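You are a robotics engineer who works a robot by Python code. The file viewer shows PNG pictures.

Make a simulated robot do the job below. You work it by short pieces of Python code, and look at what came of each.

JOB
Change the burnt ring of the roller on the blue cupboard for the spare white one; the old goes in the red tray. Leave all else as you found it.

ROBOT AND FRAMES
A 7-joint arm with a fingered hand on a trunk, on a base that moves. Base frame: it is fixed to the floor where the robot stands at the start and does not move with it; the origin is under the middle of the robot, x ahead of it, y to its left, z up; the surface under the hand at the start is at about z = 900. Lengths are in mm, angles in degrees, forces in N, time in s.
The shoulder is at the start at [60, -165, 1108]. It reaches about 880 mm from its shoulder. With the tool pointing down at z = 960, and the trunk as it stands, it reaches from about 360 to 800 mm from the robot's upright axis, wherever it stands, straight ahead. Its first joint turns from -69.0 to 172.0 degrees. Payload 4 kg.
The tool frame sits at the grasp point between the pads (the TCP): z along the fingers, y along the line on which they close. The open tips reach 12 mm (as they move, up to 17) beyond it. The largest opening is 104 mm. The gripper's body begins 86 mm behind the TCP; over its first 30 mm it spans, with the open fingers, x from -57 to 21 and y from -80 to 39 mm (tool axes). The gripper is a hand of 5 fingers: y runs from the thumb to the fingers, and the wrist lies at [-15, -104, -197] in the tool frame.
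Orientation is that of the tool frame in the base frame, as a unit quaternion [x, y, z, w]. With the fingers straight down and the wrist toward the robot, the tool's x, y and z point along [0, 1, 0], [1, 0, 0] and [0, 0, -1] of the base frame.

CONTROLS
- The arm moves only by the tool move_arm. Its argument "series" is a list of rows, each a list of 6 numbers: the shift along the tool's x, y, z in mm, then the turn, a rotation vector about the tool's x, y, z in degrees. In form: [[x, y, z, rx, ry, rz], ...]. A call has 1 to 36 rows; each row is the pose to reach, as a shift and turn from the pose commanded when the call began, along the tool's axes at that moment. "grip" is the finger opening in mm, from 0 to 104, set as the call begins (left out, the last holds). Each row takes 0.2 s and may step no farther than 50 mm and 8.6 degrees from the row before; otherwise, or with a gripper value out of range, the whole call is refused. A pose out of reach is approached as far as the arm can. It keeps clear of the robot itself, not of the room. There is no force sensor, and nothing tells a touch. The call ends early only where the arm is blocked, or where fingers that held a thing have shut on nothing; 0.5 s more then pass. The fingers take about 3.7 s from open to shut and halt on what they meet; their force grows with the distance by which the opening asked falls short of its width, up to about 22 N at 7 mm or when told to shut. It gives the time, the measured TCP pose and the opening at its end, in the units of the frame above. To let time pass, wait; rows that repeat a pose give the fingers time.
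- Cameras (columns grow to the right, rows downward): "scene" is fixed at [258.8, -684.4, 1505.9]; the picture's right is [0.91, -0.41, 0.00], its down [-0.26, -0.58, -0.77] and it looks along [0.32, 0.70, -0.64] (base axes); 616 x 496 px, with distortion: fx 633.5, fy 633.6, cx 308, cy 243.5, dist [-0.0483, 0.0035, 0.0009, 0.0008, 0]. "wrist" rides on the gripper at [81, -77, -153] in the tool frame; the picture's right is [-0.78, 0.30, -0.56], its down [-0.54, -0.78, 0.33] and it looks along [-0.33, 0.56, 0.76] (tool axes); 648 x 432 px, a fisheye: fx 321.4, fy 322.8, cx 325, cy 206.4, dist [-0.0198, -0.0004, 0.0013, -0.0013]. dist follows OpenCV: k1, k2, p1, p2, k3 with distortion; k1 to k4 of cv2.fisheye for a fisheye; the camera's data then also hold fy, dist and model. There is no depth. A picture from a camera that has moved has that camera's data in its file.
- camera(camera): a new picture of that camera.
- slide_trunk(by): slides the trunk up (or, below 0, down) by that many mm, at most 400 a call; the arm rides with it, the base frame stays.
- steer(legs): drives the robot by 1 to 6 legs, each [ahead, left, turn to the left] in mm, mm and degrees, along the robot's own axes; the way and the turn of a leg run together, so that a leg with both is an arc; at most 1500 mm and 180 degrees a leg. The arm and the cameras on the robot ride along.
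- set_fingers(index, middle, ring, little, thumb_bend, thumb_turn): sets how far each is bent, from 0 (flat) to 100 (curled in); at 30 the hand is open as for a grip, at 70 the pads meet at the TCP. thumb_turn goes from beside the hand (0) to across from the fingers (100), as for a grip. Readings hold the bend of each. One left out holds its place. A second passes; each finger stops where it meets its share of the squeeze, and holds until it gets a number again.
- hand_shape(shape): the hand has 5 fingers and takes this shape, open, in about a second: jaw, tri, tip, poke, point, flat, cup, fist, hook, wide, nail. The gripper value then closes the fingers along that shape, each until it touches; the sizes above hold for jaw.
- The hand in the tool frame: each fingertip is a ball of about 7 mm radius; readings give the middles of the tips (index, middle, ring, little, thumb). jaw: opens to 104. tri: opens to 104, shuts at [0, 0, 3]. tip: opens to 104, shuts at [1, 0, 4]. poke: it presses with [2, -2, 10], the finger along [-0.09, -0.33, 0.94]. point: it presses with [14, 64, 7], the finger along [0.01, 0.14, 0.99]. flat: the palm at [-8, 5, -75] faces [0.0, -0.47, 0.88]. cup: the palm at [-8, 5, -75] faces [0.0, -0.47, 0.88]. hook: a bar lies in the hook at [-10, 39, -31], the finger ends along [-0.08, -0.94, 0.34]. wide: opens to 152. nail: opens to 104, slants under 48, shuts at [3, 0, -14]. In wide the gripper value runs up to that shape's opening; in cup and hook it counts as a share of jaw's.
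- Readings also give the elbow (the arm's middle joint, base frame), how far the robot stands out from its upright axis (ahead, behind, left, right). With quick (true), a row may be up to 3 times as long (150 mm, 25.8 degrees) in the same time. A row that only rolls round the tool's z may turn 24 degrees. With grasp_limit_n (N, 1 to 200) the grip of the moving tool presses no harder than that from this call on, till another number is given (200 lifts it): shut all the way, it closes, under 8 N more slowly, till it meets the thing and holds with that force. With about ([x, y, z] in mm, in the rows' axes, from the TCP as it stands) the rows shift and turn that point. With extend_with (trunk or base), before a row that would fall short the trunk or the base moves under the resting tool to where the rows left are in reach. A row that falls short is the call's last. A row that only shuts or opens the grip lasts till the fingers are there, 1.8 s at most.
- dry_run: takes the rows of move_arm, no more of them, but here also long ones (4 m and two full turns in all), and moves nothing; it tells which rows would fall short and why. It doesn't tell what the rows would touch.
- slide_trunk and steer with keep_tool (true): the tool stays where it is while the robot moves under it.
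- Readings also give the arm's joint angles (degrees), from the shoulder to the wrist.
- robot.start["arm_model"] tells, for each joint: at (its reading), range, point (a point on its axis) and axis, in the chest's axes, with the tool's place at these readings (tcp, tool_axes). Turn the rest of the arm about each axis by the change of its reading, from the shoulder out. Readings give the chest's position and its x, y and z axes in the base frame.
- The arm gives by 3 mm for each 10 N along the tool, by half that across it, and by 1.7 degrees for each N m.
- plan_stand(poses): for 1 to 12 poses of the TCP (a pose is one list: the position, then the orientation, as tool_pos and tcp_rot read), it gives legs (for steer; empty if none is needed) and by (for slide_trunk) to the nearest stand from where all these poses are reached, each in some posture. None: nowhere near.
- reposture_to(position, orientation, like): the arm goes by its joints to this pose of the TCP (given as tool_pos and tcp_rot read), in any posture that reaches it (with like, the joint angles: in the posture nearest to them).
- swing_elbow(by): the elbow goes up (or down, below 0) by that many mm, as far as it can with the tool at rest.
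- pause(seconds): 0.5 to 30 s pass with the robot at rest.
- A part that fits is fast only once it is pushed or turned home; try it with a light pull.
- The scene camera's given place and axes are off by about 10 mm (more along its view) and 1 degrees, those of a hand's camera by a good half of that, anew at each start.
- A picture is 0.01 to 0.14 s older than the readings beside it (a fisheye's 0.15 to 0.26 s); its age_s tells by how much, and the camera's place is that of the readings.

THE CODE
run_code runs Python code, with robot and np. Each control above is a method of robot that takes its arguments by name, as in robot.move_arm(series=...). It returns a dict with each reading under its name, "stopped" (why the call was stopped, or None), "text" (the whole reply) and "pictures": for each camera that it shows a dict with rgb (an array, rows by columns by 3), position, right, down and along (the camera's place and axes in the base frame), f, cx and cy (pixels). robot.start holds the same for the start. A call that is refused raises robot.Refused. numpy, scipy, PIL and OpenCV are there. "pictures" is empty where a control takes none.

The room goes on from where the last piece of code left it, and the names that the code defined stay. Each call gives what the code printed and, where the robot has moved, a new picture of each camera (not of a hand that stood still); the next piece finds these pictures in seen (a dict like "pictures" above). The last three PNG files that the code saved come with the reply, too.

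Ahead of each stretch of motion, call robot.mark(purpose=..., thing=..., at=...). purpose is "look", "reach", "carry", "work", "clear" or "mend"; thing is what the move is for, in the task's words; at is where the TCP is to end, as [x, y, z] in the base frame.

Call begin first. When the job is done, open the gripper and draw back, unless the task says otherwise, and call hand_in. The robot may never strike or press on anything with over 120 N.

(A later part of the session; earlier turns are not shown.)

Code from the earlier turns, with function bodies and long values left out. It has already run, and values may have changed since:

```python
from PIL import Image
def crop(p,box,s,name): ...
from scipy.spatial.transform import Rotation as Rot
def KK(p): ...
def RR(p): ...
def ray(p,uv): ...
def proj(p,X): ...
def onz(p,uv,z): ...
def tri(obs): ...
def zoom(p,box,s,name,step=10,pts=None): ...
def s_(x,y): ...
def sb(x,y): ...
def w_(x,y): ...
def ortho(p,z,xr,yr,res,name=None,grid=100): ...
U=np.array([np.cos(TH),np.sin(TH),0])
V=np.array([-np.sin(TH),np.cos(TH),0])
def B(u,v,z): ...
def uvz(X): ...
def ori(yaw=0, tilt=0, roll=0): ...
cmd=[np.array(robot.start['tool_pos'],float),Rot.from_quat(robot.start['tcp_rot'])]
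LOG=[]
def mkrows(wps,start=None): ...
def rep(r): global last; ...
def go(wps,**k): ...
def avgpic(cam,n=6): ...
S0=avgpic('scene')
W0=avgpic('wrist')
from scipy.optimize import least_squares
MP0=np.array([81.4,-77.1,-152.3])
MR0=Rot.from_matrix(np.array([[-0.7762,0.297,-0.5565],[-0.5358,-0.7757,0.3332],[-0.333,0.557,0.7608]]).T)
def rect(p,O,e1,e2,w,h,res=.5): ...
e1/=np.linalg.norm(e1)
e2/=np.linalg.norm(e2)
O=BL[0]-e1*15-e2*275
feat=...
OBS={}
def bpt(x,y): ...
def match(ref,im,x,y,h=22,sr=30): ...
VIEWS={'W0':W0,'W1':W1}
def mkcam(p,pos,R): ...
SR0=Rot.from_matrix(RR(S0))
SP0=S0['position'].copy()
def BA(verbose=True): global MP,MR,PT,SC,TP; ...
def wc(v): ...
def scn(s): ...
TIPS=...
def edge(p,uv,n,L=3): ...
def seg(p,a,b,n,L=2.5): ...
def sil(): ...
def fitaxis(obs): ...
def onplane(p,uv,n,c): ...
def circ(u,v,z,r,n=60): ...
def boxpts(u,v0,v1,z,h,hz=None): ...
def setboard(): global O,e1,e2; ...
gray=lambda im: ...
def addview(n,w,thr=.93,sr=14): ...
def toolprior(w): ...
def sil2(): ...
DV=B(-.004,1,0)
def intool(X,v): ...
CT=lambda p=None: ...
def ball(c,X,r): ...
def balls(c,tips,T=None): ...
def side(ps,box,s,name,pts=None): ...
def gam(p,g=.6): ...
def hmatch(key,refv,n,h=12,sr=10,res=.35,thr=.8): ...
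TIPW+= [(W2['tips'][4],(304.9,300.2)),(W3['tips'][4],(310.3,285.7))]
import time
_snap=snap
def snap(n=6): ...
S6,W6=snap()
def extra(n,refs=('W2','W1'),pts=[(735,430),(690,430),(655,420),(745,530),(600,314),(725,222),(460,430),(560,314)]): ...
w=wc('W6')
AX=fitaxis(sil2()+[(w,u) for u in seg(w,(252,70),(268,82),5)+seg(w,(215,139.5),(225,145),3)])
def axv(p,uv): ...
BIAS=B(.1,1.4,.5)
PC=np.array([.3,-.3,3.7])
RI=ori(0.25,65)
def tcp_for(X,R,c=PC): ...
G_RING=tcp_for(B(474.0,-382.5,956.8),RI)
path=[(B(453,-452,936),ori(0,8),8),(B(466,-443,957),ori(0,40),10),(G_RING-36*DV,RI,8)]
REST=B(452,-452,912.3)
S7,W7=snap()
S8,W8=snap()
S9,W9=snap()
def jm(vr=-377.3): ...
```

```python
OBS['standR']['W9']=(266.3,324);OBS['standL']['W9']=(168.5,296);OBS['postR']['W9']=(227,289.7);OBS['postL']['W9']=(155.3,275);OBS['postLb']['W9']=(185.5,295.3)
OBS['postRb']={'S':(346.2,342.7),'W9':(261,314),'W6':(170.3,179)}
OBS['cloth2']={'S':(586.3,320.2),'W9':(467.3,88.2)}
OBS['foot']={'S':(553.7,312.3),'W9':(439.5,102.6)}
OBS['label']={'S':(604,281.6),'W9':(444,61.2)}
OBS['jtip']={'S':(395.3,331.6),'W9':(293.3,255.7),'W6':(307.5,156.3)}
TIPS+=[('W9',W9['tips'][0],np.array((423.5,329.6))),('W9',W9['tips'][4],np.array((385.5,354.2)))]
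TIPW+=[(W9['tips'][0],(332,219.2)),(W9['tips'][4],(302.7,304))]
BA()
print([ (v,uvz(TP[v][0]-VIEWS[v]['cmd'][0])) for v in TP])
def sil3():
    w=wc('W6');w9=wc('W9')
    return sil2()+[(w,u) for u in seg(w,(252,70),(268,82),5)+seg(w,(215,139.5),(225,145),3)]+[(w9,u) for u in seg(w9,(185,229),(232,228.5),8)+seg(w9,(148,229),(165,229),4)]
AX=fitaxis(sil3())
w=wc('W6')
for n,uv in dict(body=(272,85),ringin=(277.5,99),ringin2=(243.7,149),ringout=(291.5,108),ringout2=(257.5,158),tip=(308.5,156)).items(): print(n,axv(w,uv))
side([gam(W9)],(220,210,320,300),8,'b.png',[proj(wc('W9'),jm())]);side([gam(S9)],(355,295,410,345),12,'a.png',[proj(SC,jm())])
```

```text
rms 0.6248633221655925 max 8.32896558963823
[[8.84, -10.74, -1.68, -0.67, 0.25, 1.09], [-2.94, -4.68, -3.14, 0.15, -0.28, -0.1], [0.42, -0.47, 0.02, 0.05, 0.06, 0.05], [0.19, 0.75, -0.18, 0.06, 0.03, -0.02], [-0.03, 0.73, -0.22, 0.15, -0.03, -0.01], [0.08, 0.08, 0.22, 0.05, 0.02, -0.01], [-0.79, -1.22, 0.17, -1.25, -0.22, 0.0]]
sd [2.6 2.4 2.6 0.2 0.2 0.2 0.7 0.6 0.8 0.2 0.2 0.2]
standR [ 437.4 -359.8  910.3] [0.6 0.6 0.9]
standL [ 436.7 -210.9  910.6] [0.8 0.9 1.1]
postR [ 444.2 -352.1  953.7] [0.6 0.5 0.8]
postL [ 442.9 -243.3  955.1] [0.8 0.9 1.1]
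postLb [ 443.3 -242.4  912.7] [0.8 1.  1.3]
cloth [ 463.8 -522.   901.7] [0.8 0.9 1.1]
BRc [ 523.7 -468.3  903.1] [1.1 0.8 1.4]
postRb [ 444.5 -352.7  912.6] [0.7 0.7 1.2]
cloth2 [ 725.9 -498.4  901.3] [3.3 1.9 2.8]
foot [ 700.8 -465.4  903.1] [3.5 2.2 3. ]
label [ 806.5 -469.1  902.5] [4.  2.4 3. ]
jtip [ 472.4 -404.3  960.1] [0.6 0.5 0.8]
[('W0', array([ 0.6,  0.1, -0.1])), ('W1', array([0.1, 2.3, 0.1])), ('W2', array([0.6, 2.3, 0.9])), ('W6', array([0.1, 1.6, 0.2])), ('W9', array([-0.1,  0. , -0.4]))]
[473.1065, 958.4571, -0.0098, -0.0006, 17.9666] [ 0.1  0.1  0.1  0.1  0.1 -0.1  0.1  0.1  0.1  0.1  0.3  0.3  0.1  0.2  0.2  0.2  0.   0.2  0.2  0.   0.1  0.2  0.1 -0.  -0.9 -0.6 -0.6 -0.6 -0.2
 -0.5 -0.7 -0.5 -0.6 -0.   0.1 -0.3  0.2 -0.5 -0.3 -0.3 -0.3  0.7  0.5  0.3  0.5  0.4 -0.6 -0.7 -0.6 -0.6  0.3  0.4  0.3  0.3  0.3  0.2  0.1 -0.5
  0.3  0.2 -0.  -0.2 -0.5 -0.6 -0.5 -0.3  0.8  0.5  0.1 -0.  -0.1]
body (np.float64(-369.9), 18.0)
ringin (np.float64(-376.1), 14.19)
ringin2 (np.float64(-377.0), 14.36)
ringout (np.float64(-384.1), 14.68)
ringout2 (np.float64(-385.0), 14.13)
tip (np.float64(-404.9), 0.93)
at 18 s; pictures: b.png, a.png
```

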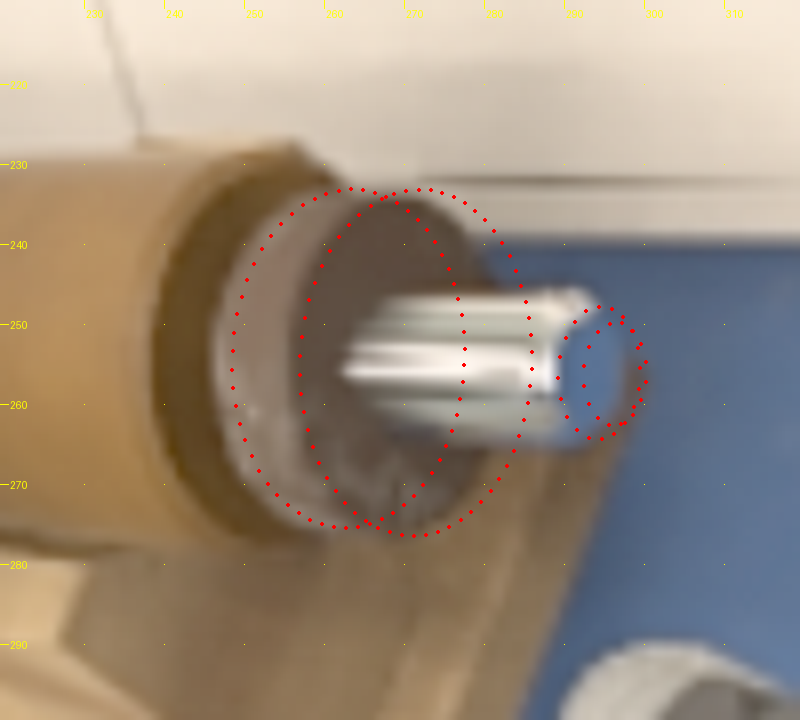

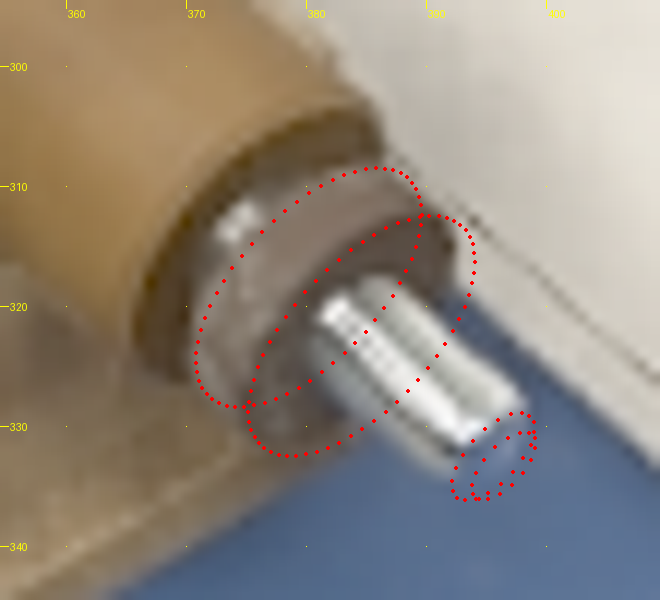

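```python
SIG={'W0':(1.2,.4),'W1':(.6,.2),'W2':(.5,.15),'W6':(.6,.2)}
FS=np.zeros(6)
def intr(q):
    k=0 if q['model']=='fisheye' else 3; b=W0 if k==0 else S0
    q.update(f=b['f']*(1+FS[k]/100),fy=b['fy']*(1+FS[k]/100),cx=b['cx']+FS[k+1],cy=b['cy']+FS[k+2]);return q
def mkcam(p,pos,R):
    q=dict(p);M=R.as_matrix();q.update(position=np.array(pos),right=M[:,0],down=M[:,1],along=M[:,2]);return intr(q)
def BA(verbose=True,fs=(.3,1.)):
    global SC,MP,MR,TP,PT
    names=[k for k,v in OBS.items() if len(v)>1]; vs=list(VIEWS); pri={v:toolprior(VIEWS[v]) for v in vs}
    X0=np.array([PT[k] if k in PT else tri([((SC if v=='S' else wc(v)),uv) for v,uv in OBS[k].items()])[0] for k in names])
    idx={v:[i for i,k in enumerate(names) if v in OBS[k]] for v in vs+['S']}
    uvs={v:np.array([OBS[names[i]][v] for i in idx[v]],float) for v in idx}
    sg={v:np.array([.25 if names[i][0]=='b' else .6 for i in idx[v]])[:,None] for v in idx}
    bi=[i for i,k in enumerate(names) if k[0]=='b'];n0=18+6*len(vs)
    def un(x):
        FS[:]=x[n0-6:n0]
        sc=mkcam(S0,SP0+x[:3],Rot.from_rotvec(x[3:6],degrees=True)*SR0)
        mp=MP0+x[6:9];mr=Rot.from_rotvec(x[9:12],degrees=True)*MR0
        tp={v:(pri[v][0]+x[12+6*i:15+6*i],Rot.from_rotvec(x[15+6*i:18+6*i],degrees=True)*pri[v][1]) for i,v in enumerate(vs)}
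        return sc,mp,mr,tp,x[n0:].reshape(-1,3)
    def res(x):
        sc,mp,mr,tp,X=un(x); r=[x[:3]/9,x[3:6]/.8,x[6:9]/4.5,x[9:12]/.5,FS/np.array([fs[0],fs[1],fs[1]]*2)]
        for i,v in enumerate(vs):
            a,b=SIG.get(v,(2.5,1.))
            r+=[x[12+6*i:15+6*i]/a,x[15+6*i:18+6*i]/b]
            c=mkcam(W0,tp[v][0]+tp[v][1].apply(mp),tp[v][1]*mr)
            if idx[v]: r.append(((proj(c,X[idx[v]])-uvs[v])/sg[v]).ravel())
        r.append(((proj(sc,X[idx['S']])-uvs['S'])/sg['S']).ravel())
        c=mkcam(W0,mp,mr); r.append(((proj(c,[t for t,_ in TIPW])-np.array([u for _,u in TIPW]))/1.).ravel())
        for v,t,u in TIPS: r.append((proj(sc,tp[v][0]+tp[v][1].apply(t))[0]-u)/.7)
        Y=X[bi]-X[bi].mean(0);n=np.linalg.svd(Y)[2][2];n*=np.sign(n[0]);r.append(Y@n/.1)
        return np.concatenate(r)
    s=least_squares(res,np.r_[np.zeros(n0),X0.ravel()],loss='soft_l1',f_scale=2)
    SC,MP,MR,TP,X=un(s.x);PT=dict(zip(names,X)); sd=np.sqrt(np.diag(np.linalg.inv(s.jac.T@s.jac)))
    if verbose:
        print('rms',np.sqrt(np.mean(s.fun**2)),'max',abs(s.fun).max());print(dict(zip(['S','M']+vs+['f'],np.round(s.x[:n0].reshape(-1,6),2).tolist())))
        print({k:np.round(uvz(X[i]),1).tolist() for i,k in enumerate(names) if k[0]!='b'})
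for fs in ((.5,2.),(.01,.01)):
    BA(fs=fs);AX=fitaxis(sil3());print('jtip in tool',intool(PT['jtip'],'W9'),'true-cmd',uvz(TP['W9'][0]-cmd[0]),uvz((TP['W9'][1]*cmd[1].inv()).as_rotvec(degrees=True)))
```

```text
rms 0.43589500543670057 max 2.7942350698383023
{'S': [4.89, -9.38, -1.13, -0.78, 0.17, 0.69], 'M': [-3.6, -3.98, -1.47, -0.14, -0.1, 0.12], 'W0': [1.03, -1.23, 0.05, 0.09, 0.11, 0.12], 'W1': [0.09, 0.23, -0.16, -0.07, -0.0, -0.04], 'W2': [-0.1, 0.25, -0.05, 0.05, -0.06, 0.01], 'W6': [-0.14, -0.13, 0.18, 0.01, -0.0, -0.01], 'W9': [-1.29, -2.79, 0.73, -1.5, -0.61, -0.16], 'f': [-0.36, -0.23, -0.57, 0.14, -0.0, 0.32]}
{'standR': [437.9, -360.5, 909.8], 'standL': [437.9, -211.7, 910.1], 'postR': [444.6, -352.8, 953.2], 'postL': [443.9, -244.1, 954.5], 'postLb': [444.4, -243.1, 911.9], 'cloth': [463.5, -522.7, 901.1], 'BRc': [523.7, -469.3, 902.7], 'postRb': [445.0, -353.4, 912.2], 'cloth2': [723.2, -502.0, 903.4], 'foot': [698.6, -468.9, 904.9], 'label': [803.0, -473.5, 905.1], 'jtip': [472.3, -405.0, 959.7]}
[473.5978, 957.5835, -0.0051, -0.0002, 17.9738] [ 0.1  0.1  0.2  0.1  0.1 -0.1  0.   0.1  0.1  0.1  0.3  0.3  0.1  0.2  0.2  0.2  0.1  0.2  0.3  0.1  0.1  0.2  0.1 -0.  -0.8 -0.5 -0.5 -0.6 -0.1
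 -0.5 -0.6 -0.5 -0.5  0.1  0.2 -0.2  0.2 -0.5 -0.3 -0.3 -0.3  0.7  0.5  0.3  0.5  0.4 -0.6 -0.7 -0.6 -0.6  0.3  0.4  0.3  0.3  0.3  0.2  0.  -0.5
  0.2  0.2 -0.1 -0.3 -0.6 -0.6 -0.6 -0.4  0.7  0.4  0.1 -0.1 -0. ]
jtip in tool [10.6 -1.  16.9] true-cmd [-0.9 -1.4  0.1] [-1.5 -0.2  0. ]
rms 0.4451593304784623 max 2.9279840274440567
{'S': [5.78, -8.39, -2.48, -0.73, 0.17, 0.7], 'M': [-3.45, -4.5, -2.03, -0.11, -0.13, 0.18], 'W0': [0.99, -1.08, 0.07, 0.02, 0.12, 0.06], 'W1': [0.06, 0.19, -0.13, -0.06, 0.02, -0.03], 'W2': [-0.1, 0.26, -0.07, 0.04, -0.08, 0.0], 'W6': [-0.09, -0.13, 0.19, 0.03, -0.0, -0.0], 'W9': [-1.32, -2.82, 0.71, -1.45, -0.6, -0.12], 'f': [-0.0, 0.0, -0.0, 0.0, 0.0, 0.0]}
{'standR': [438.0, -360.4, 909.9], 'standL': [438.1, -211.8, 910.1], 'postR': [444.6, -352.8, 953.2], 'postL': [444.0, -244.2, 954.6], 'postLb': [444.6, -243.2, 912.0], 'cloth': [463.6, -522.5, 901.1], 'BRc': [523.7, -469.1, 902.7], 'postRb': [445.0, -353.4, 912.2], 'cloth2': [723.6, -501.5, 902.9], 'foot': [698.9, -468.4, 904.5], 'label': [803.8, -472.9, 904.4], 'jtip': [472.3, -405.0, 959.7]}
[473.5066, 957.7485, -0.0044, -0.0002, 17.9565] [ 0.1  0.1  0.2  0.1  0.1 -0.1  0.   0.1  0.1  0.1  0.3  0.3  0.1  0.2  0.2  0.2  0.   0.2  0.2  0.1  0.1  0.2  0.1  0.  -0.8 -0.5 -0.5 -0.5 -0.1
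 -0.4 -0.6 -0.4 -0.5  0.1  0.2 -0.2  0.3 -0.4 -0.3 -0.3 -0.2  0.7  0.5  0.2  0.5  0.3 -0.7 -0.7 -0.7 -0.6  0.3  0.4  0.3  0.3  0.4  0.2  0.1 -0.5
  0.2  0.2 -0.1 -0.3 -0.6 -0.7 -0.6 -0.4  0.8  0.5  0.1 -0.1 -0. ]
jtip in tool [10.6 -1.  16.8] true-cmd [-0.9 -1.4  0.1] [-1.5 -0.2  0.1]
at 18 s; pictures: none, as the robot has not moved
```

```python
AX[0],AX[1]=473.3,958.2
def jm(vr=-376.6): return np.vstack([circ(AX[0],-404.5,AX[1],4.3,16),circ(AX[0],-403,AX[1],5.5,20),circ(AX[0],vr-7.6,AX[1],14.3),circ(AX[0],vr,AX[1],14.3)])
BI=B(-.9,-1.4,.1); PC=np.array([.3,-.8,3.5])
RI=ori(.25,66.5)
G_RING=B(AX[0],-381.7,AX[1])-ori(.25,65).apply(PC)-BI
go([(G_RING,RI,7)])
S10,W10=snap()
def addv(n,w,like=None,thr=.9):
    VIEWS[n]=w;p,R=toolprior(w)
    if like:
        p0,R0=toolprior(VIEWS[like]);p=p+TP[like][0]-p0;R=TP[like][1]*R0.inv()*R
    TP[n]=(p,R);nn=np.cross(e1,e2);ref=gray(rect(wc(like) if like else scn(S0),O,e1,e2,400,290));ref2=gray(rect(scn(S9),O,e1,e2,400,290))
    for it in range(2):
        c=wc(n);im=gray(rect(c,O,e1,e2,400,290));Xs=[];us=[]
        for (x,y) in feat+[(735,430),(600,314),(725,222),(460,430),(560,314)]:
            for rf in (ref,ref2):
                s,a,b=match(rf,im,x,y,sr=16)
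                if s>thr and match(ref2,im,x,y,sr=16)[0]>.88: Xs.append(bpt(x,y));us.append(proj(c,bpt(a,b))[0]);break
        if like:
            for k in ('standR','standL','postR','postL','postLb','postRb','cloth','cloth2','foot'):
                if like not in OBS[k]: continue
                o=PT[k]-U*20-V*20;res=.4;A=gray(rect(wc(like),o,U,V,40,40,res));Bm=gray(rect(c,o,U,V,40,40,res))
                s,a,b=match(A,Bm,50,50,18,14)
                if s>.96: Xs.append(PT[k]);us.append(proj(c,o+U*a*res+V*b*res)[0])
        Xs=np.array(Xs);us=np.array(us)
        def f(x):
            Rr=Rot.from_rotvec(x[3:],degrees=True)*R;cc=mkcam(W0,p+x[:3]+Rr.apply(MP),Rr*MR)
            return np.r_[((proj(cc,Xs)-us)/.25).ravel(),x[:3]/1.5,x[3:]/.5]
        s=least_squares(f,np.zeros(6),loss='soft_l1');TP[n]=(p+s.x[:3],Rot.from_rotvec(s.x[3:],degrees=True)*R)
    print(n,len(Xs),'rms px',round(float(np.sqrt(np.mean(s.fun[:-6]**2))*.25),2),'true',uvz(TP[n][0]),'true-cmd',uvz(TP[n][0]-w['cmd'][0]),uvz((TP[n][1]*w['cmd'][1].inv()).as_rotvec(degrees=True)))
setboard();addv('W10',W10,'W9')
print('ring centre in tool',intool(B(AX[0],-380.5,AX[1]),'W10'))
side([gam(W10)],(260,190,380,330),7,'b.png',[proj(wc('W10'),jm())]);side([gam(S10)],(340,285,430,365),11,'a.png',[balls(SC,W10['tips'],TP['W10'])])
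```

```text
t 19.7 stopped None uvz [ 475.5 -381.7  959.9] err [0.5 1.9 0.6] rot err [0.18, 0.26, 0.34] gap 43.9
 q [40.4, 66.7, -34.7, 80.2, 137.5, -63.6, 0.8] elbow [  61.4 -501.2 1008.1] chest z 1107.6
 tips [[-0.3, 28.5, 3.6], [-9.1, -3.3, -47.0], [-25.7, -7.4, -55.3], [-36.0, -7.6, -62.1], [0.2, -31.0, 2.7]] [52.0, 93.0, 95.0, 96.0, 53.0, 100.0]
board n [0.866, 0.001, -0.499] BR [ 522.  -469.2  903.7] TR [ 657.8 -469.  1139.4]
W10 25 rms px 0.11 true [ 474.5 -383.   960.4] true-cmd [-0.5  0.6  1.1] [-0.3 -0.2  0.2]
ring centre in tool [-1.  -1.2  3.2]
at 20 s; pictures: scene, wrist, b.png, a.png
```

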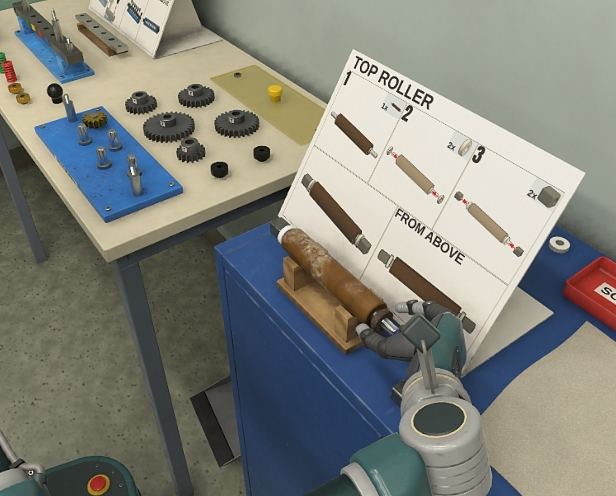

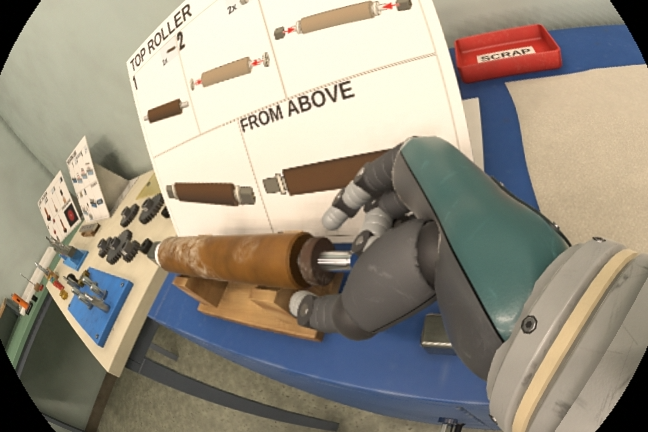

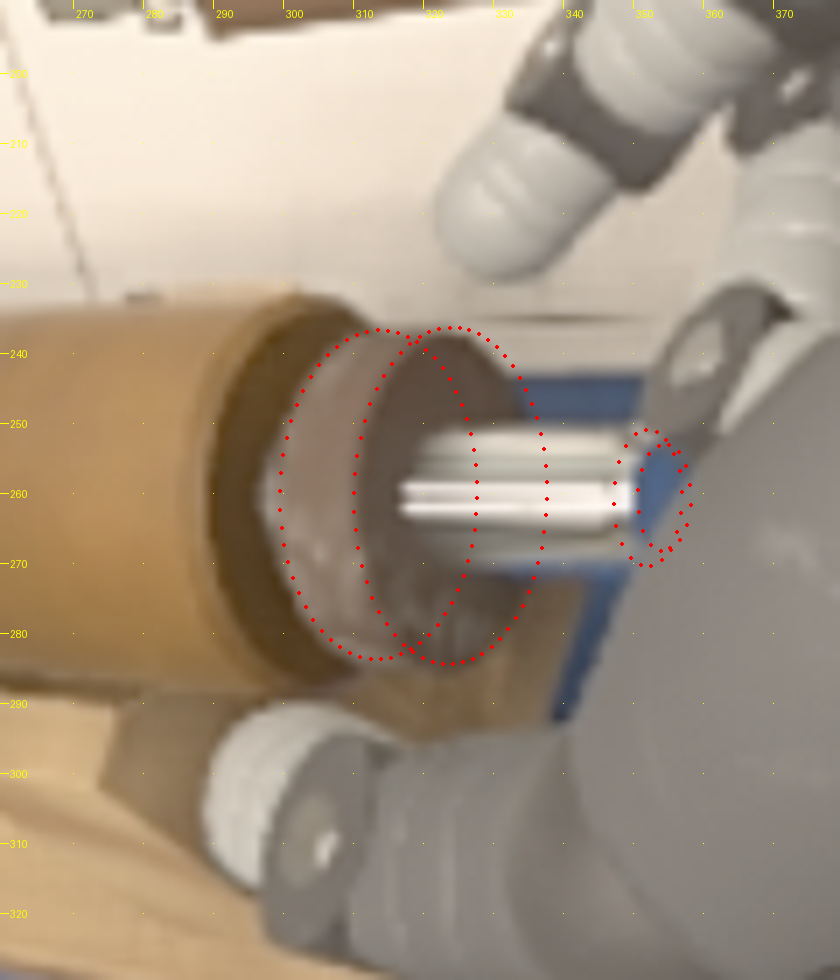

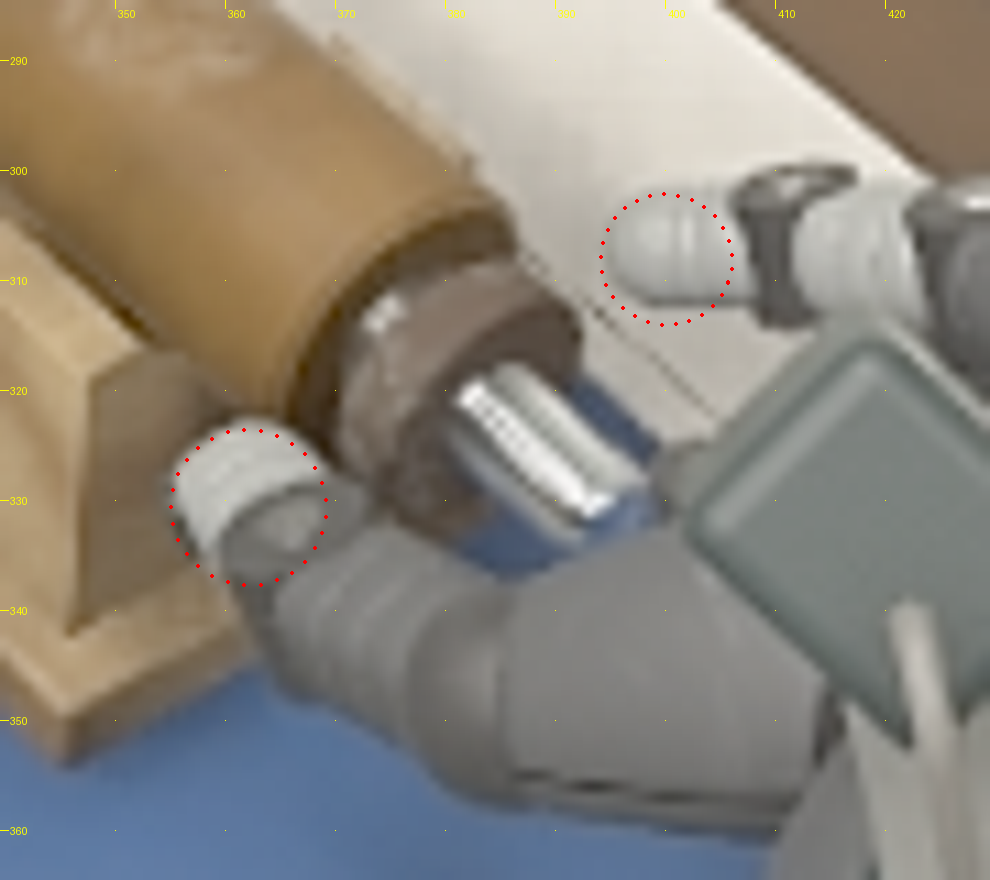

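```python
go([(G_RING-B(0,.5,.7),RI)],grip=0,grasp_limit_n=12)
S11,W11=snap()
robot.mark(purpose='work',thing='burnt ring',at=(G_RING-36*DV).tolist())
go([(cmd[0]-9*DV,RI,3),(cmd[0]-36*DV,RI,7)])
S12,W12=snap()
addv('W11',W11,'W9');addv('W12',W12,'W9')
side([gam(W11),gam(W12)],(250,200,370,320),6.5,'b.png');side([gam(S11),gam(S12)],(350,290,440,370),8,'a.png')
```

```text
t 21.4 stopped None uvz [ 476.6 -383.3  959.2] err [1.6 0.8 0.6] rot err [0.18, 0.26, 0.34] gap 18.8
 q [40.4, 66.6, -34.6, 80.0, 137.6, -63.7, 0.7] elbow [  61.4 -501.2 1008.1] chest z 1107.6
 tips [[-0.6, 15.1, 4.5], [-8.0, -3.2, -52.1], [-24.2, -7.5, -61.1], [-35.2, -8.2, -67.3], [-0.3, -22.9, 3.1]] [62.0, 96.0, 98.0, 100.0, 60.0, 100.0]
t 23.5 stopped None uvz [ 476.4 -419.9  959.9] err [1.2 0.2 1.3] rot err [0.11, 0.25, 0.53] gap 11.6
 q [43.2, 64.8, -34.0, 71.3, 137.0, -70.6, -2.0] elbow [  71.7 -492.3 1004.8] chest z 1107.6
 tips [[1.5, 6.1, 3.3], [-9.9, -3.6, -54.3], [-25.3, -7.5, -60.6], [-36.3, -8.1, -65.9], [1.7, -12.7, 0.8]] [71.0, 97.0, 99.0, 99.0, 64.0, 100.0]
W11 27 rms px 0.13 true [ 475.3 -383.2  959.1] true-cmd [0.2 0.9 0.5] [-0.   0.1  0.2]
W12 31 rms px 0.11 true [ 475.7 -420.3  959.7] true-cmd [ 0.5 -0.2  1.1] [-0.   0.1  0.2]
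at 24 s; pictures: scene, wrist, b.png, a.png
```

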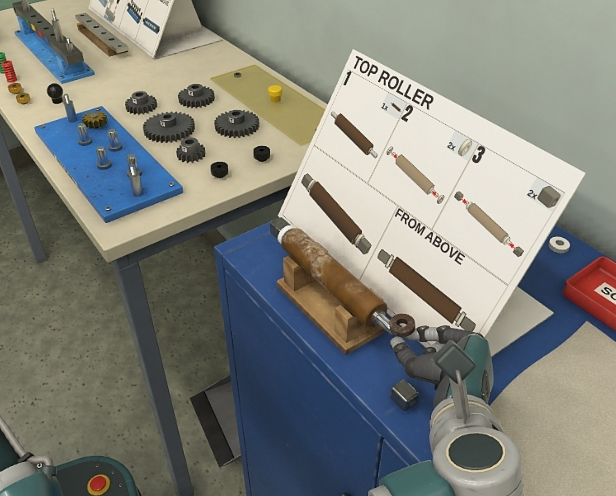

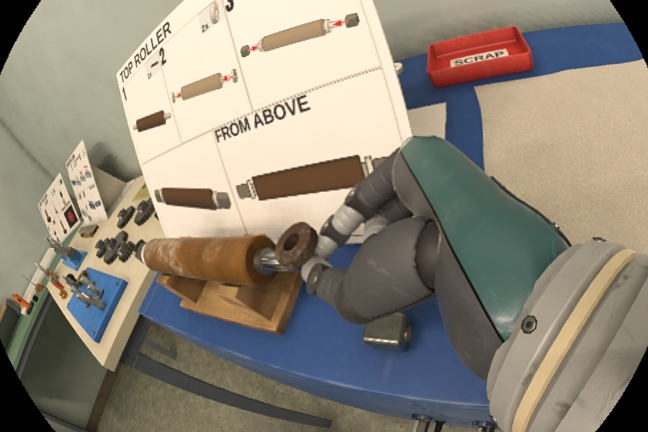

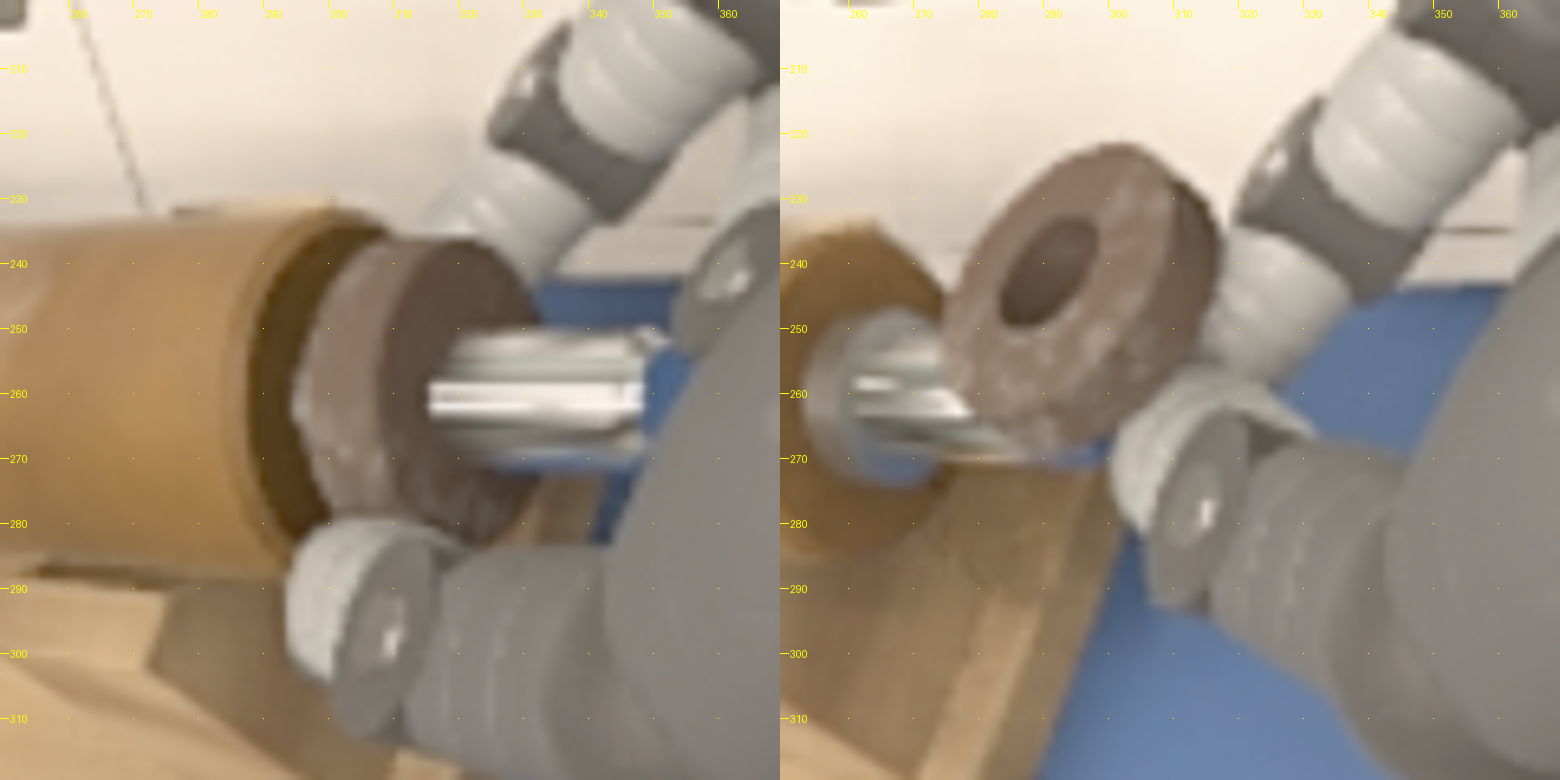

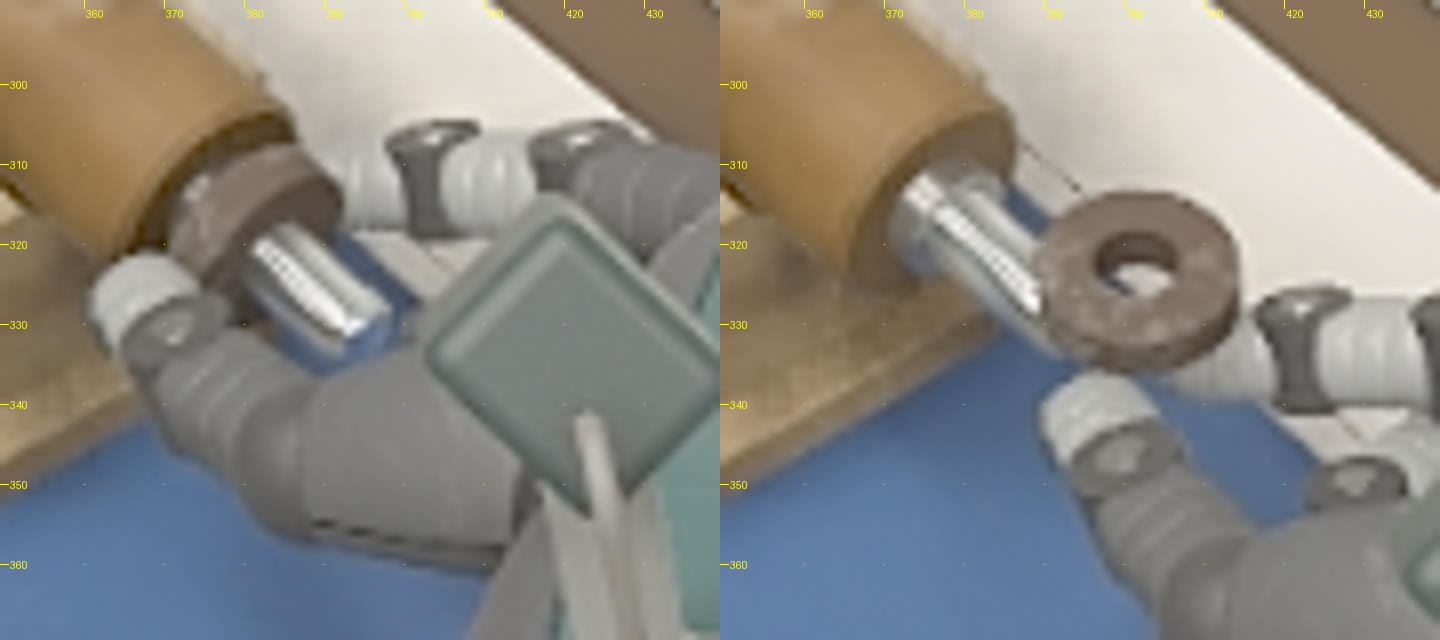

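```python
S13,W13=snap()
r=robot.camera(camera='wrist');print(r['text'])
VIEWS['W13']=W13;TP['W13']=TP['W12']
print(uvz(tri([(SC,(401.4,322.5)),(wc('W13'),(290.8,241.5))])[0]),tri([(SC,(401.4,322.5)),(wc('W13'),(290.8,241.5))])[1])
print([uvz(TP['W13'][0]+TP['W13'][1].apply(t)) for t in W13['tips'][[0,4]]])
side([gam(W13)],(250,205,350,305),10,'b.png',[balls(CT(),W13['tips'])]);side([gam(S13)],(360,295,435,365),14,'a.png',[balls(SC,W13['tips'],TP['W13'])])
```

```text
taken
[ 475.4 -409.   977.3] [0.2, 0.2]
[array([ 481.7, -416.7,  959.8]), array([ 463., -419.,  961.])]
at 24 s; pictures: b.png, a.png
```

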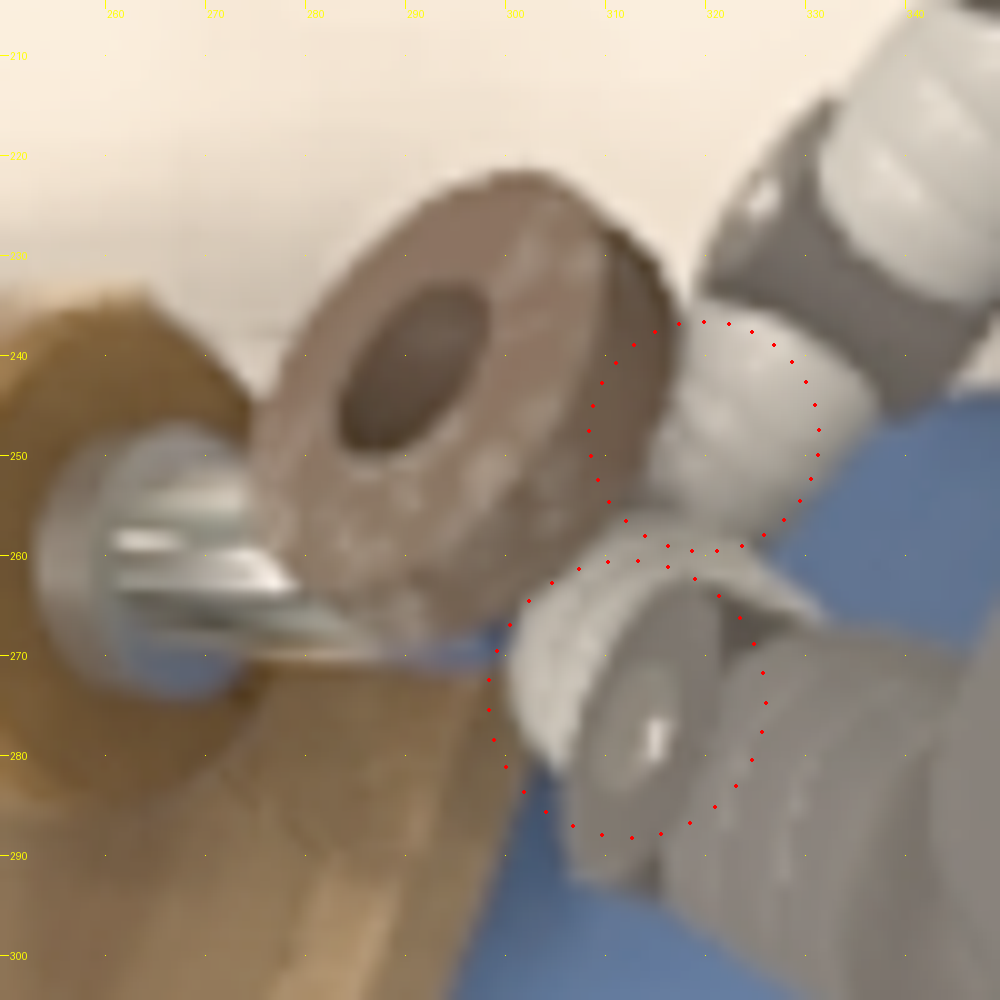

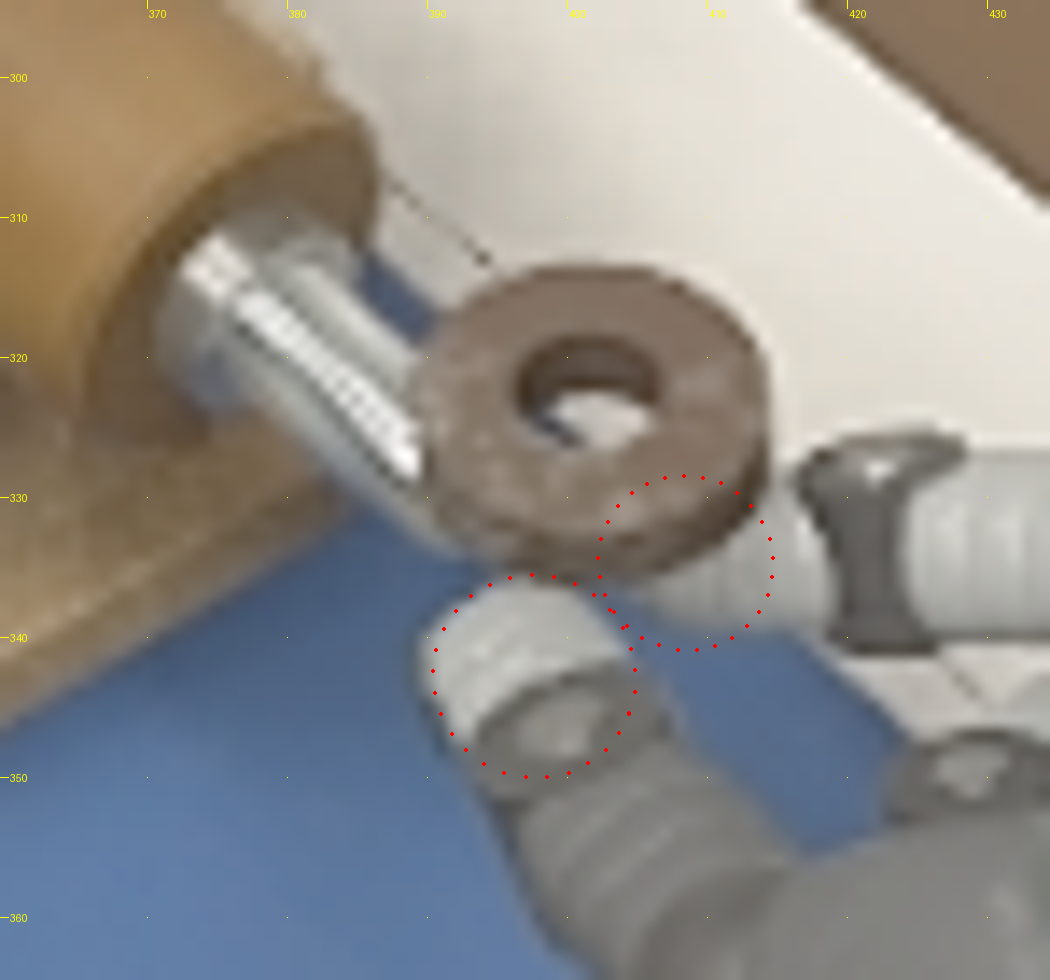

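```python
def circ3(c,n,r,N=72):
    n=np.array(n,float)/np.linalg.norm(n);a=np.cross(n,[.31,.5,.2]);a/=np.linalg.norm(a);b=np.cross(n,a);t=np.linspace(0,2*np.pi,N,endpoint=False)[:,None]
    return c+r*(a*np.cos(t)+b*np.sin(t))
def cdist(c,X,pts):
    q=proj(c,X);q2=np.roll(q,-1,0);o=[]
    for p in np.array(pts,float):
        d=q2-q;t=np.clip(((p-q)*d).sum(1)/(d*d).sum(1),0,1);e=p-q-d*t[:,None];i=np.argmin((e*e).sum(1));o.append((d[i,0]*e[i,1]-d[i,1]*e[i,0])/np.linalg.norm(d[i]))
    return np.array(o)
zw=lambda L:[(250+x/10-.5,205+y/10-.5) for x,y in L]; zs=lambda L:[(360+x/14-.5,295+y/14-.5) for x,y in L]
wo=zw([(520,170),(440,195),(350,270),(280,370),(248,480),(270,560),(590,215),(607,290),(580,400)]);wi=zw([(455,283),(490,320),(460,395),(375,452),(338,415),(380,330)])
so=zs([(600,262),(500,277),(425,340),(407,410),(700,285),(765,370),(750,470),(660,535)]);si=zs([(590,335),(515,390),(590,450),(662,392)])
wb=zw([(682,330),(660,460),(580,560),(500,620)])
w=wc('W13')
def f(x):
    c=B(*x[:3]);n=B(x[3],x[4],1);n/=np.linalg.norm(n)
    return np.r_[cdist(w,circ3(c,n,x[5]),wo),cdist(w,circ3(c,n,x[6]),wi),cdist(SC,circ3(c,n,x[5]),so),cdist(SC,circ3(c,n,x[6]),si),cdist(w,circ3(c-n*x[7],n,x[5]),wb)]
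s=least_squares(f,[475,-409,977,0,.2,14.3,5.7,7.6]);print(np.round(s.x,2).tolist(),s.fun)
x=s.x;c=B(*x[:3]);n=B(x[3],x[4],1);n/=np.linalg.norm(n);print('COM',uvz(c-n*x[7]/2))
MM=np.vstack([circ3(c,n,x[5]),circ3(c,n,x[6],30),circ3(c-n*x[7],n,x[5]),jm()[:36]])
side([gam(W13)],(250,205,350,305),8,'b.png',[proj(w,MM)]);side([gam(S13)],(360,295,435,365),11,'a.png',[proj(SC,MM)])
for c_,R_,r_ in LOG[-2:]: print(r_['text'])
```

```text
[475.88, -408.52, 976.16, -0.05, 0.12, 14.14, 5.77, 7.09] [-0.4 -0.7 -1.  -0.8 -0.4  0.1 -0.8 -0.1  0.6  0.3 -0.5 -1.  -0.4  0.9  0.2  0.9  0.8  0.1 -0.   1.2  0.5  1.   1.6  0.8 -0.2  0.2  0.4 -0.4  0.5
 -0.1 -0.1]
COM [ 476.1 -408.9  972.6]
clock: 21.4
tool_pos: [548.7, -270.1, 959.2]
tcp_rot: [0.52, 0.654, 0.34, -0.432]
finger_gap: 18.8
shape: tip
bend: [62.0, 96.0, 98.0, 100.0, 60.0, 100.0]
fingertips: [[-0.6, 15.1, 4.5], [-8.0, -3.2, -52.1], [-24.2, -7.5, -61.1], [-35.2, -8.2, -67.3], [-0.3, -22.9, 3.1]]
joint angles: [40.4, 66.6, -34.6, 80.0, 137.6, -63.7, 0.7]
elbow: [169.2, -475.7, 1008.1]
joints allow a turn about the tool's z of: [120.0, -80.0]
trunk travel left (down, up): [-603.0, 307.0]
robot x, y, heading: [-3.4, 1.1, 0.2]
stands out: [609.0, 240.0, 240.0, 545.0]
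chest position: [1.5, -4.5, 1107.6]
chest axes: [[1.0, 0.0, -0.0022], [0.0, 1.0, 0.004], [0.0022, -0.004, 1.0]]
clock: 23.5
tool_pos: [556.5, -305.9, 959.9]
tcp_rot: [0.519, 0.655, 0.339, -0.432]
finger_gap: 11.6
shape: tip
bend: [71.0, 97.0, 99.0, 99.0, 64.0, 100.0]
fingertips: [[1.5, 6.1, 3.3], [-9.9, -3.6, -54.3], [-25.3, -7.5, -60.6], [-36.3, -8.1, -65.9], [1.7, -12.7, 0.8]]
joint angles: [43.2, 64.8, -34.0, 71.3, 137.0, -70.6, -2.0]
elbow: [177.4, -464.8, 1004.8]
joints allow a turn about the tool's z of: [110.0, -60.0]
trunk travel left (down, up): [-603.0, 307.0]
robot x, y, heading: [-3.4, 1.1, 0.2]
stands out: [618.0, 240.0, 240.0, 570.0]
chest position: [1.5, -4.5, 1107.6]
chest axes: [[1.0, -0.0001, -0.0022], [0.0001, 1.0, 0.0041], [0.0022, -0.0041, 1.0]]
at 24 s; pictures: b.png, a.png
```

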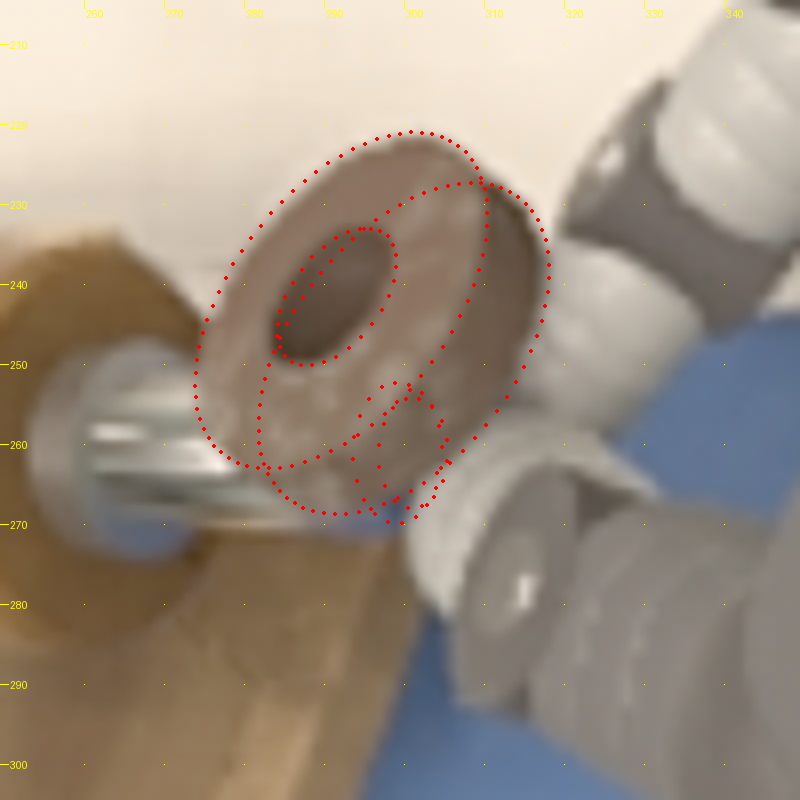

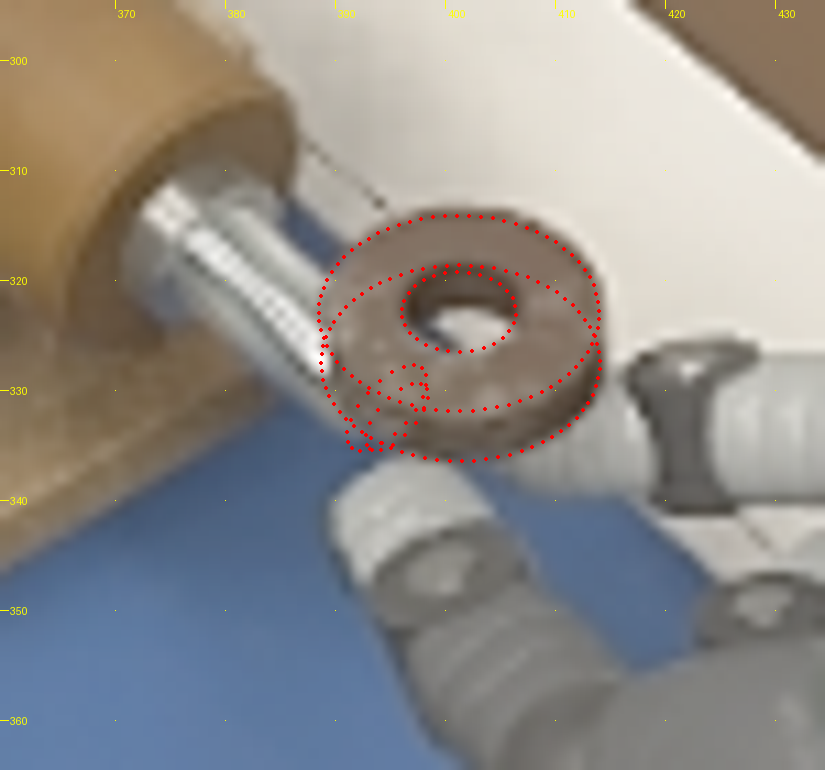

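```python
robot.mark(purpose='mend',thing='burnt ring',at=(cmd[0]+B(1.5,2,-14)).tolist())
go([(cmd[0]+B(1.5,1,-9),ori(.25,66.5),1.5)])
S14,W14=snap()
side([gam(W14)],(240,190,360,310),7,'b.png');side([gam(S14)],(355,295,445,385),9,'a.png')
```

```text
t 25.2 stopped stopped in row 7: the held thing left the tool; the commanded pose is now the measured one uvz [ 478.  -418.   950.2] err [1.4 1.1 0.6] rot err [0.18, 0.26, 0.34] gap 0.3
 q [42.3, 64.4, -33.9, 71.2, 137.0, -70.2, -2.7] elbow [  71.4 -494.4 1000.3] chest z 1107.6
 tips [[1.9, 2.0, 3.3], [-8.9, -2.8, -55.6], [-25.4, -6.1, -63.5], [-36.5, -6.9, -68.3], [-0.3, -7.5, 2.5]] [70.0, 99.0, 100.0, 100.0, 70.0, 100.0]
clock: 25.2
tool_pos: [557.7, -303.7, 950.2]
tcp_rot: [0.52, 0.654, 0.34, -0.432]
finger_gap: 0.3
shape: tip
bend: [70.0, 99.0, 100.0, 100.0, 70.0, 100.0]
fingertips: [[1.9, 2.0, 3.3], [-8.9, -2.8, -55.6], [-25.4, -6.1, -63.5], [-36.5, -6.9, -68.3], [-0.3, -7.5, 2.5]]
joint angles: [42.3, 64.4, -33.9, 71.2, 137.0, -70.2, -2.7]
elbow: [177.5, -466.9, 1000.3]
joints allow a turn about the tool's z of: [110.0, -60.0]
trunk travel left (down, up): [-603.0, 307.0]
robot x, y, heading: [-3.4, 1.1, 0.2]
stands out: [618.0, 240.0, 240.0, 569.0]
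chest position: [1.5, -4.4, 1107.6]
chest axes: [[1.0, 0.0, -0.0022], [0.0, 1.0, 0.004], [0.0022, -0.004, 1.0]]
stopped in row 7: the held thing left the tool; the commanded pose is now the measured one
at 27 s; pictures: scene, wrist, b.png, a.png
```

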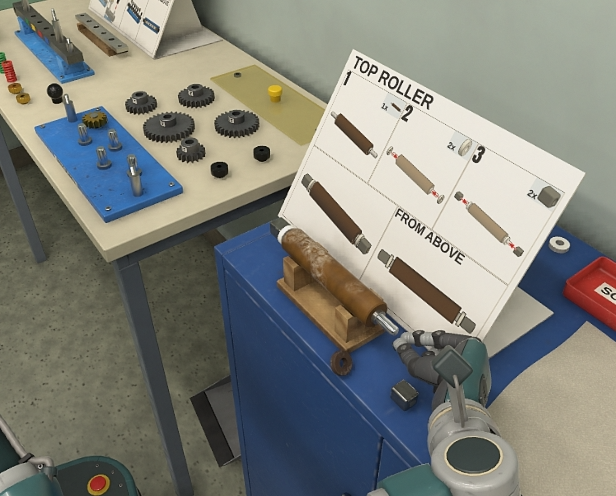

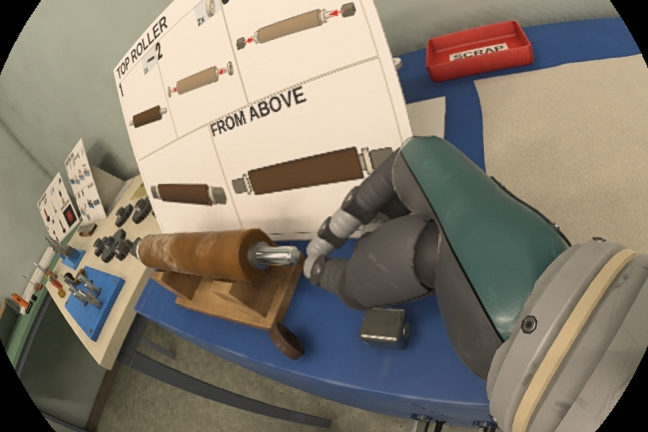

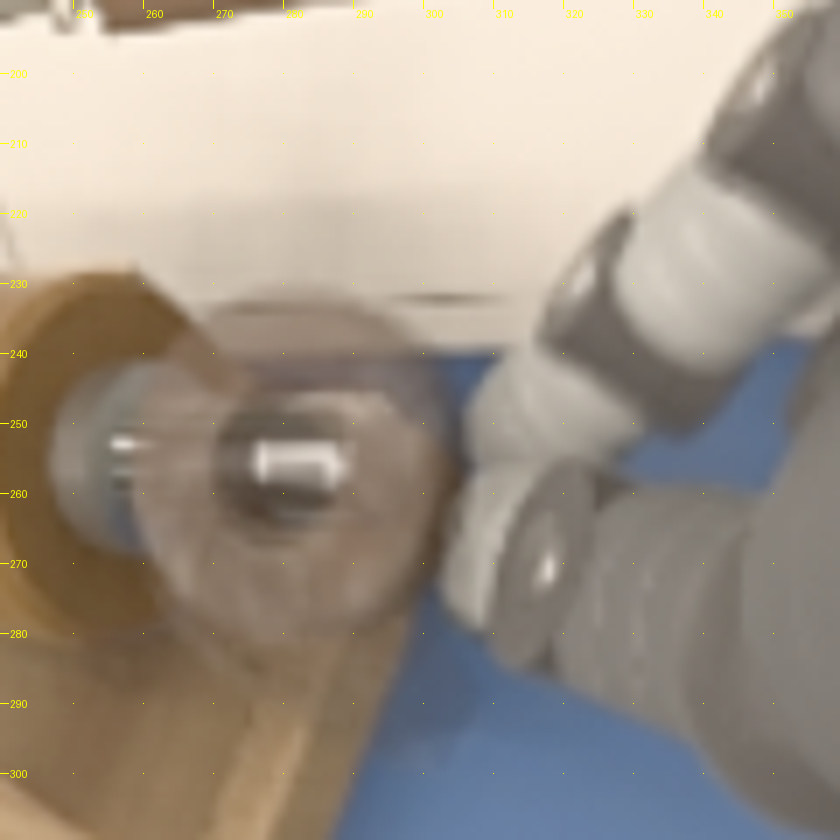

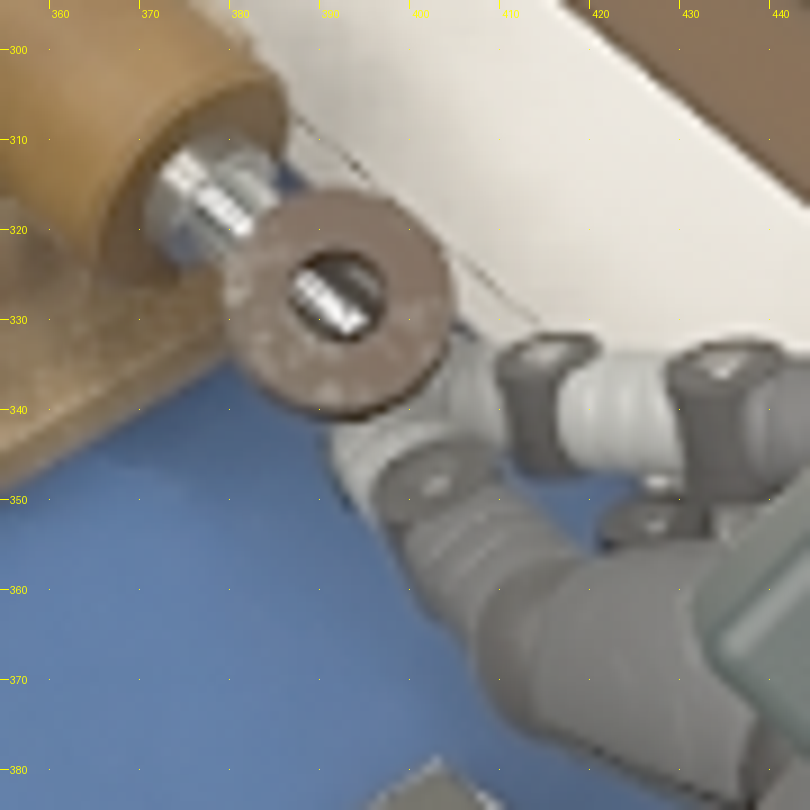

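```python
old=seen
a=robot.camera(camera='scene')['pictures']['scene'];b=robot.camera(camera='wrist')['pictures']['wrist']
Image.fromarray(a['rgb']).resize((1232,992)).save('a.png');Image.fromarray(b['rgb']).resize((1296,864)).save('b.png')
```

```text
at 28 s; pictures: a.png, b.png
```

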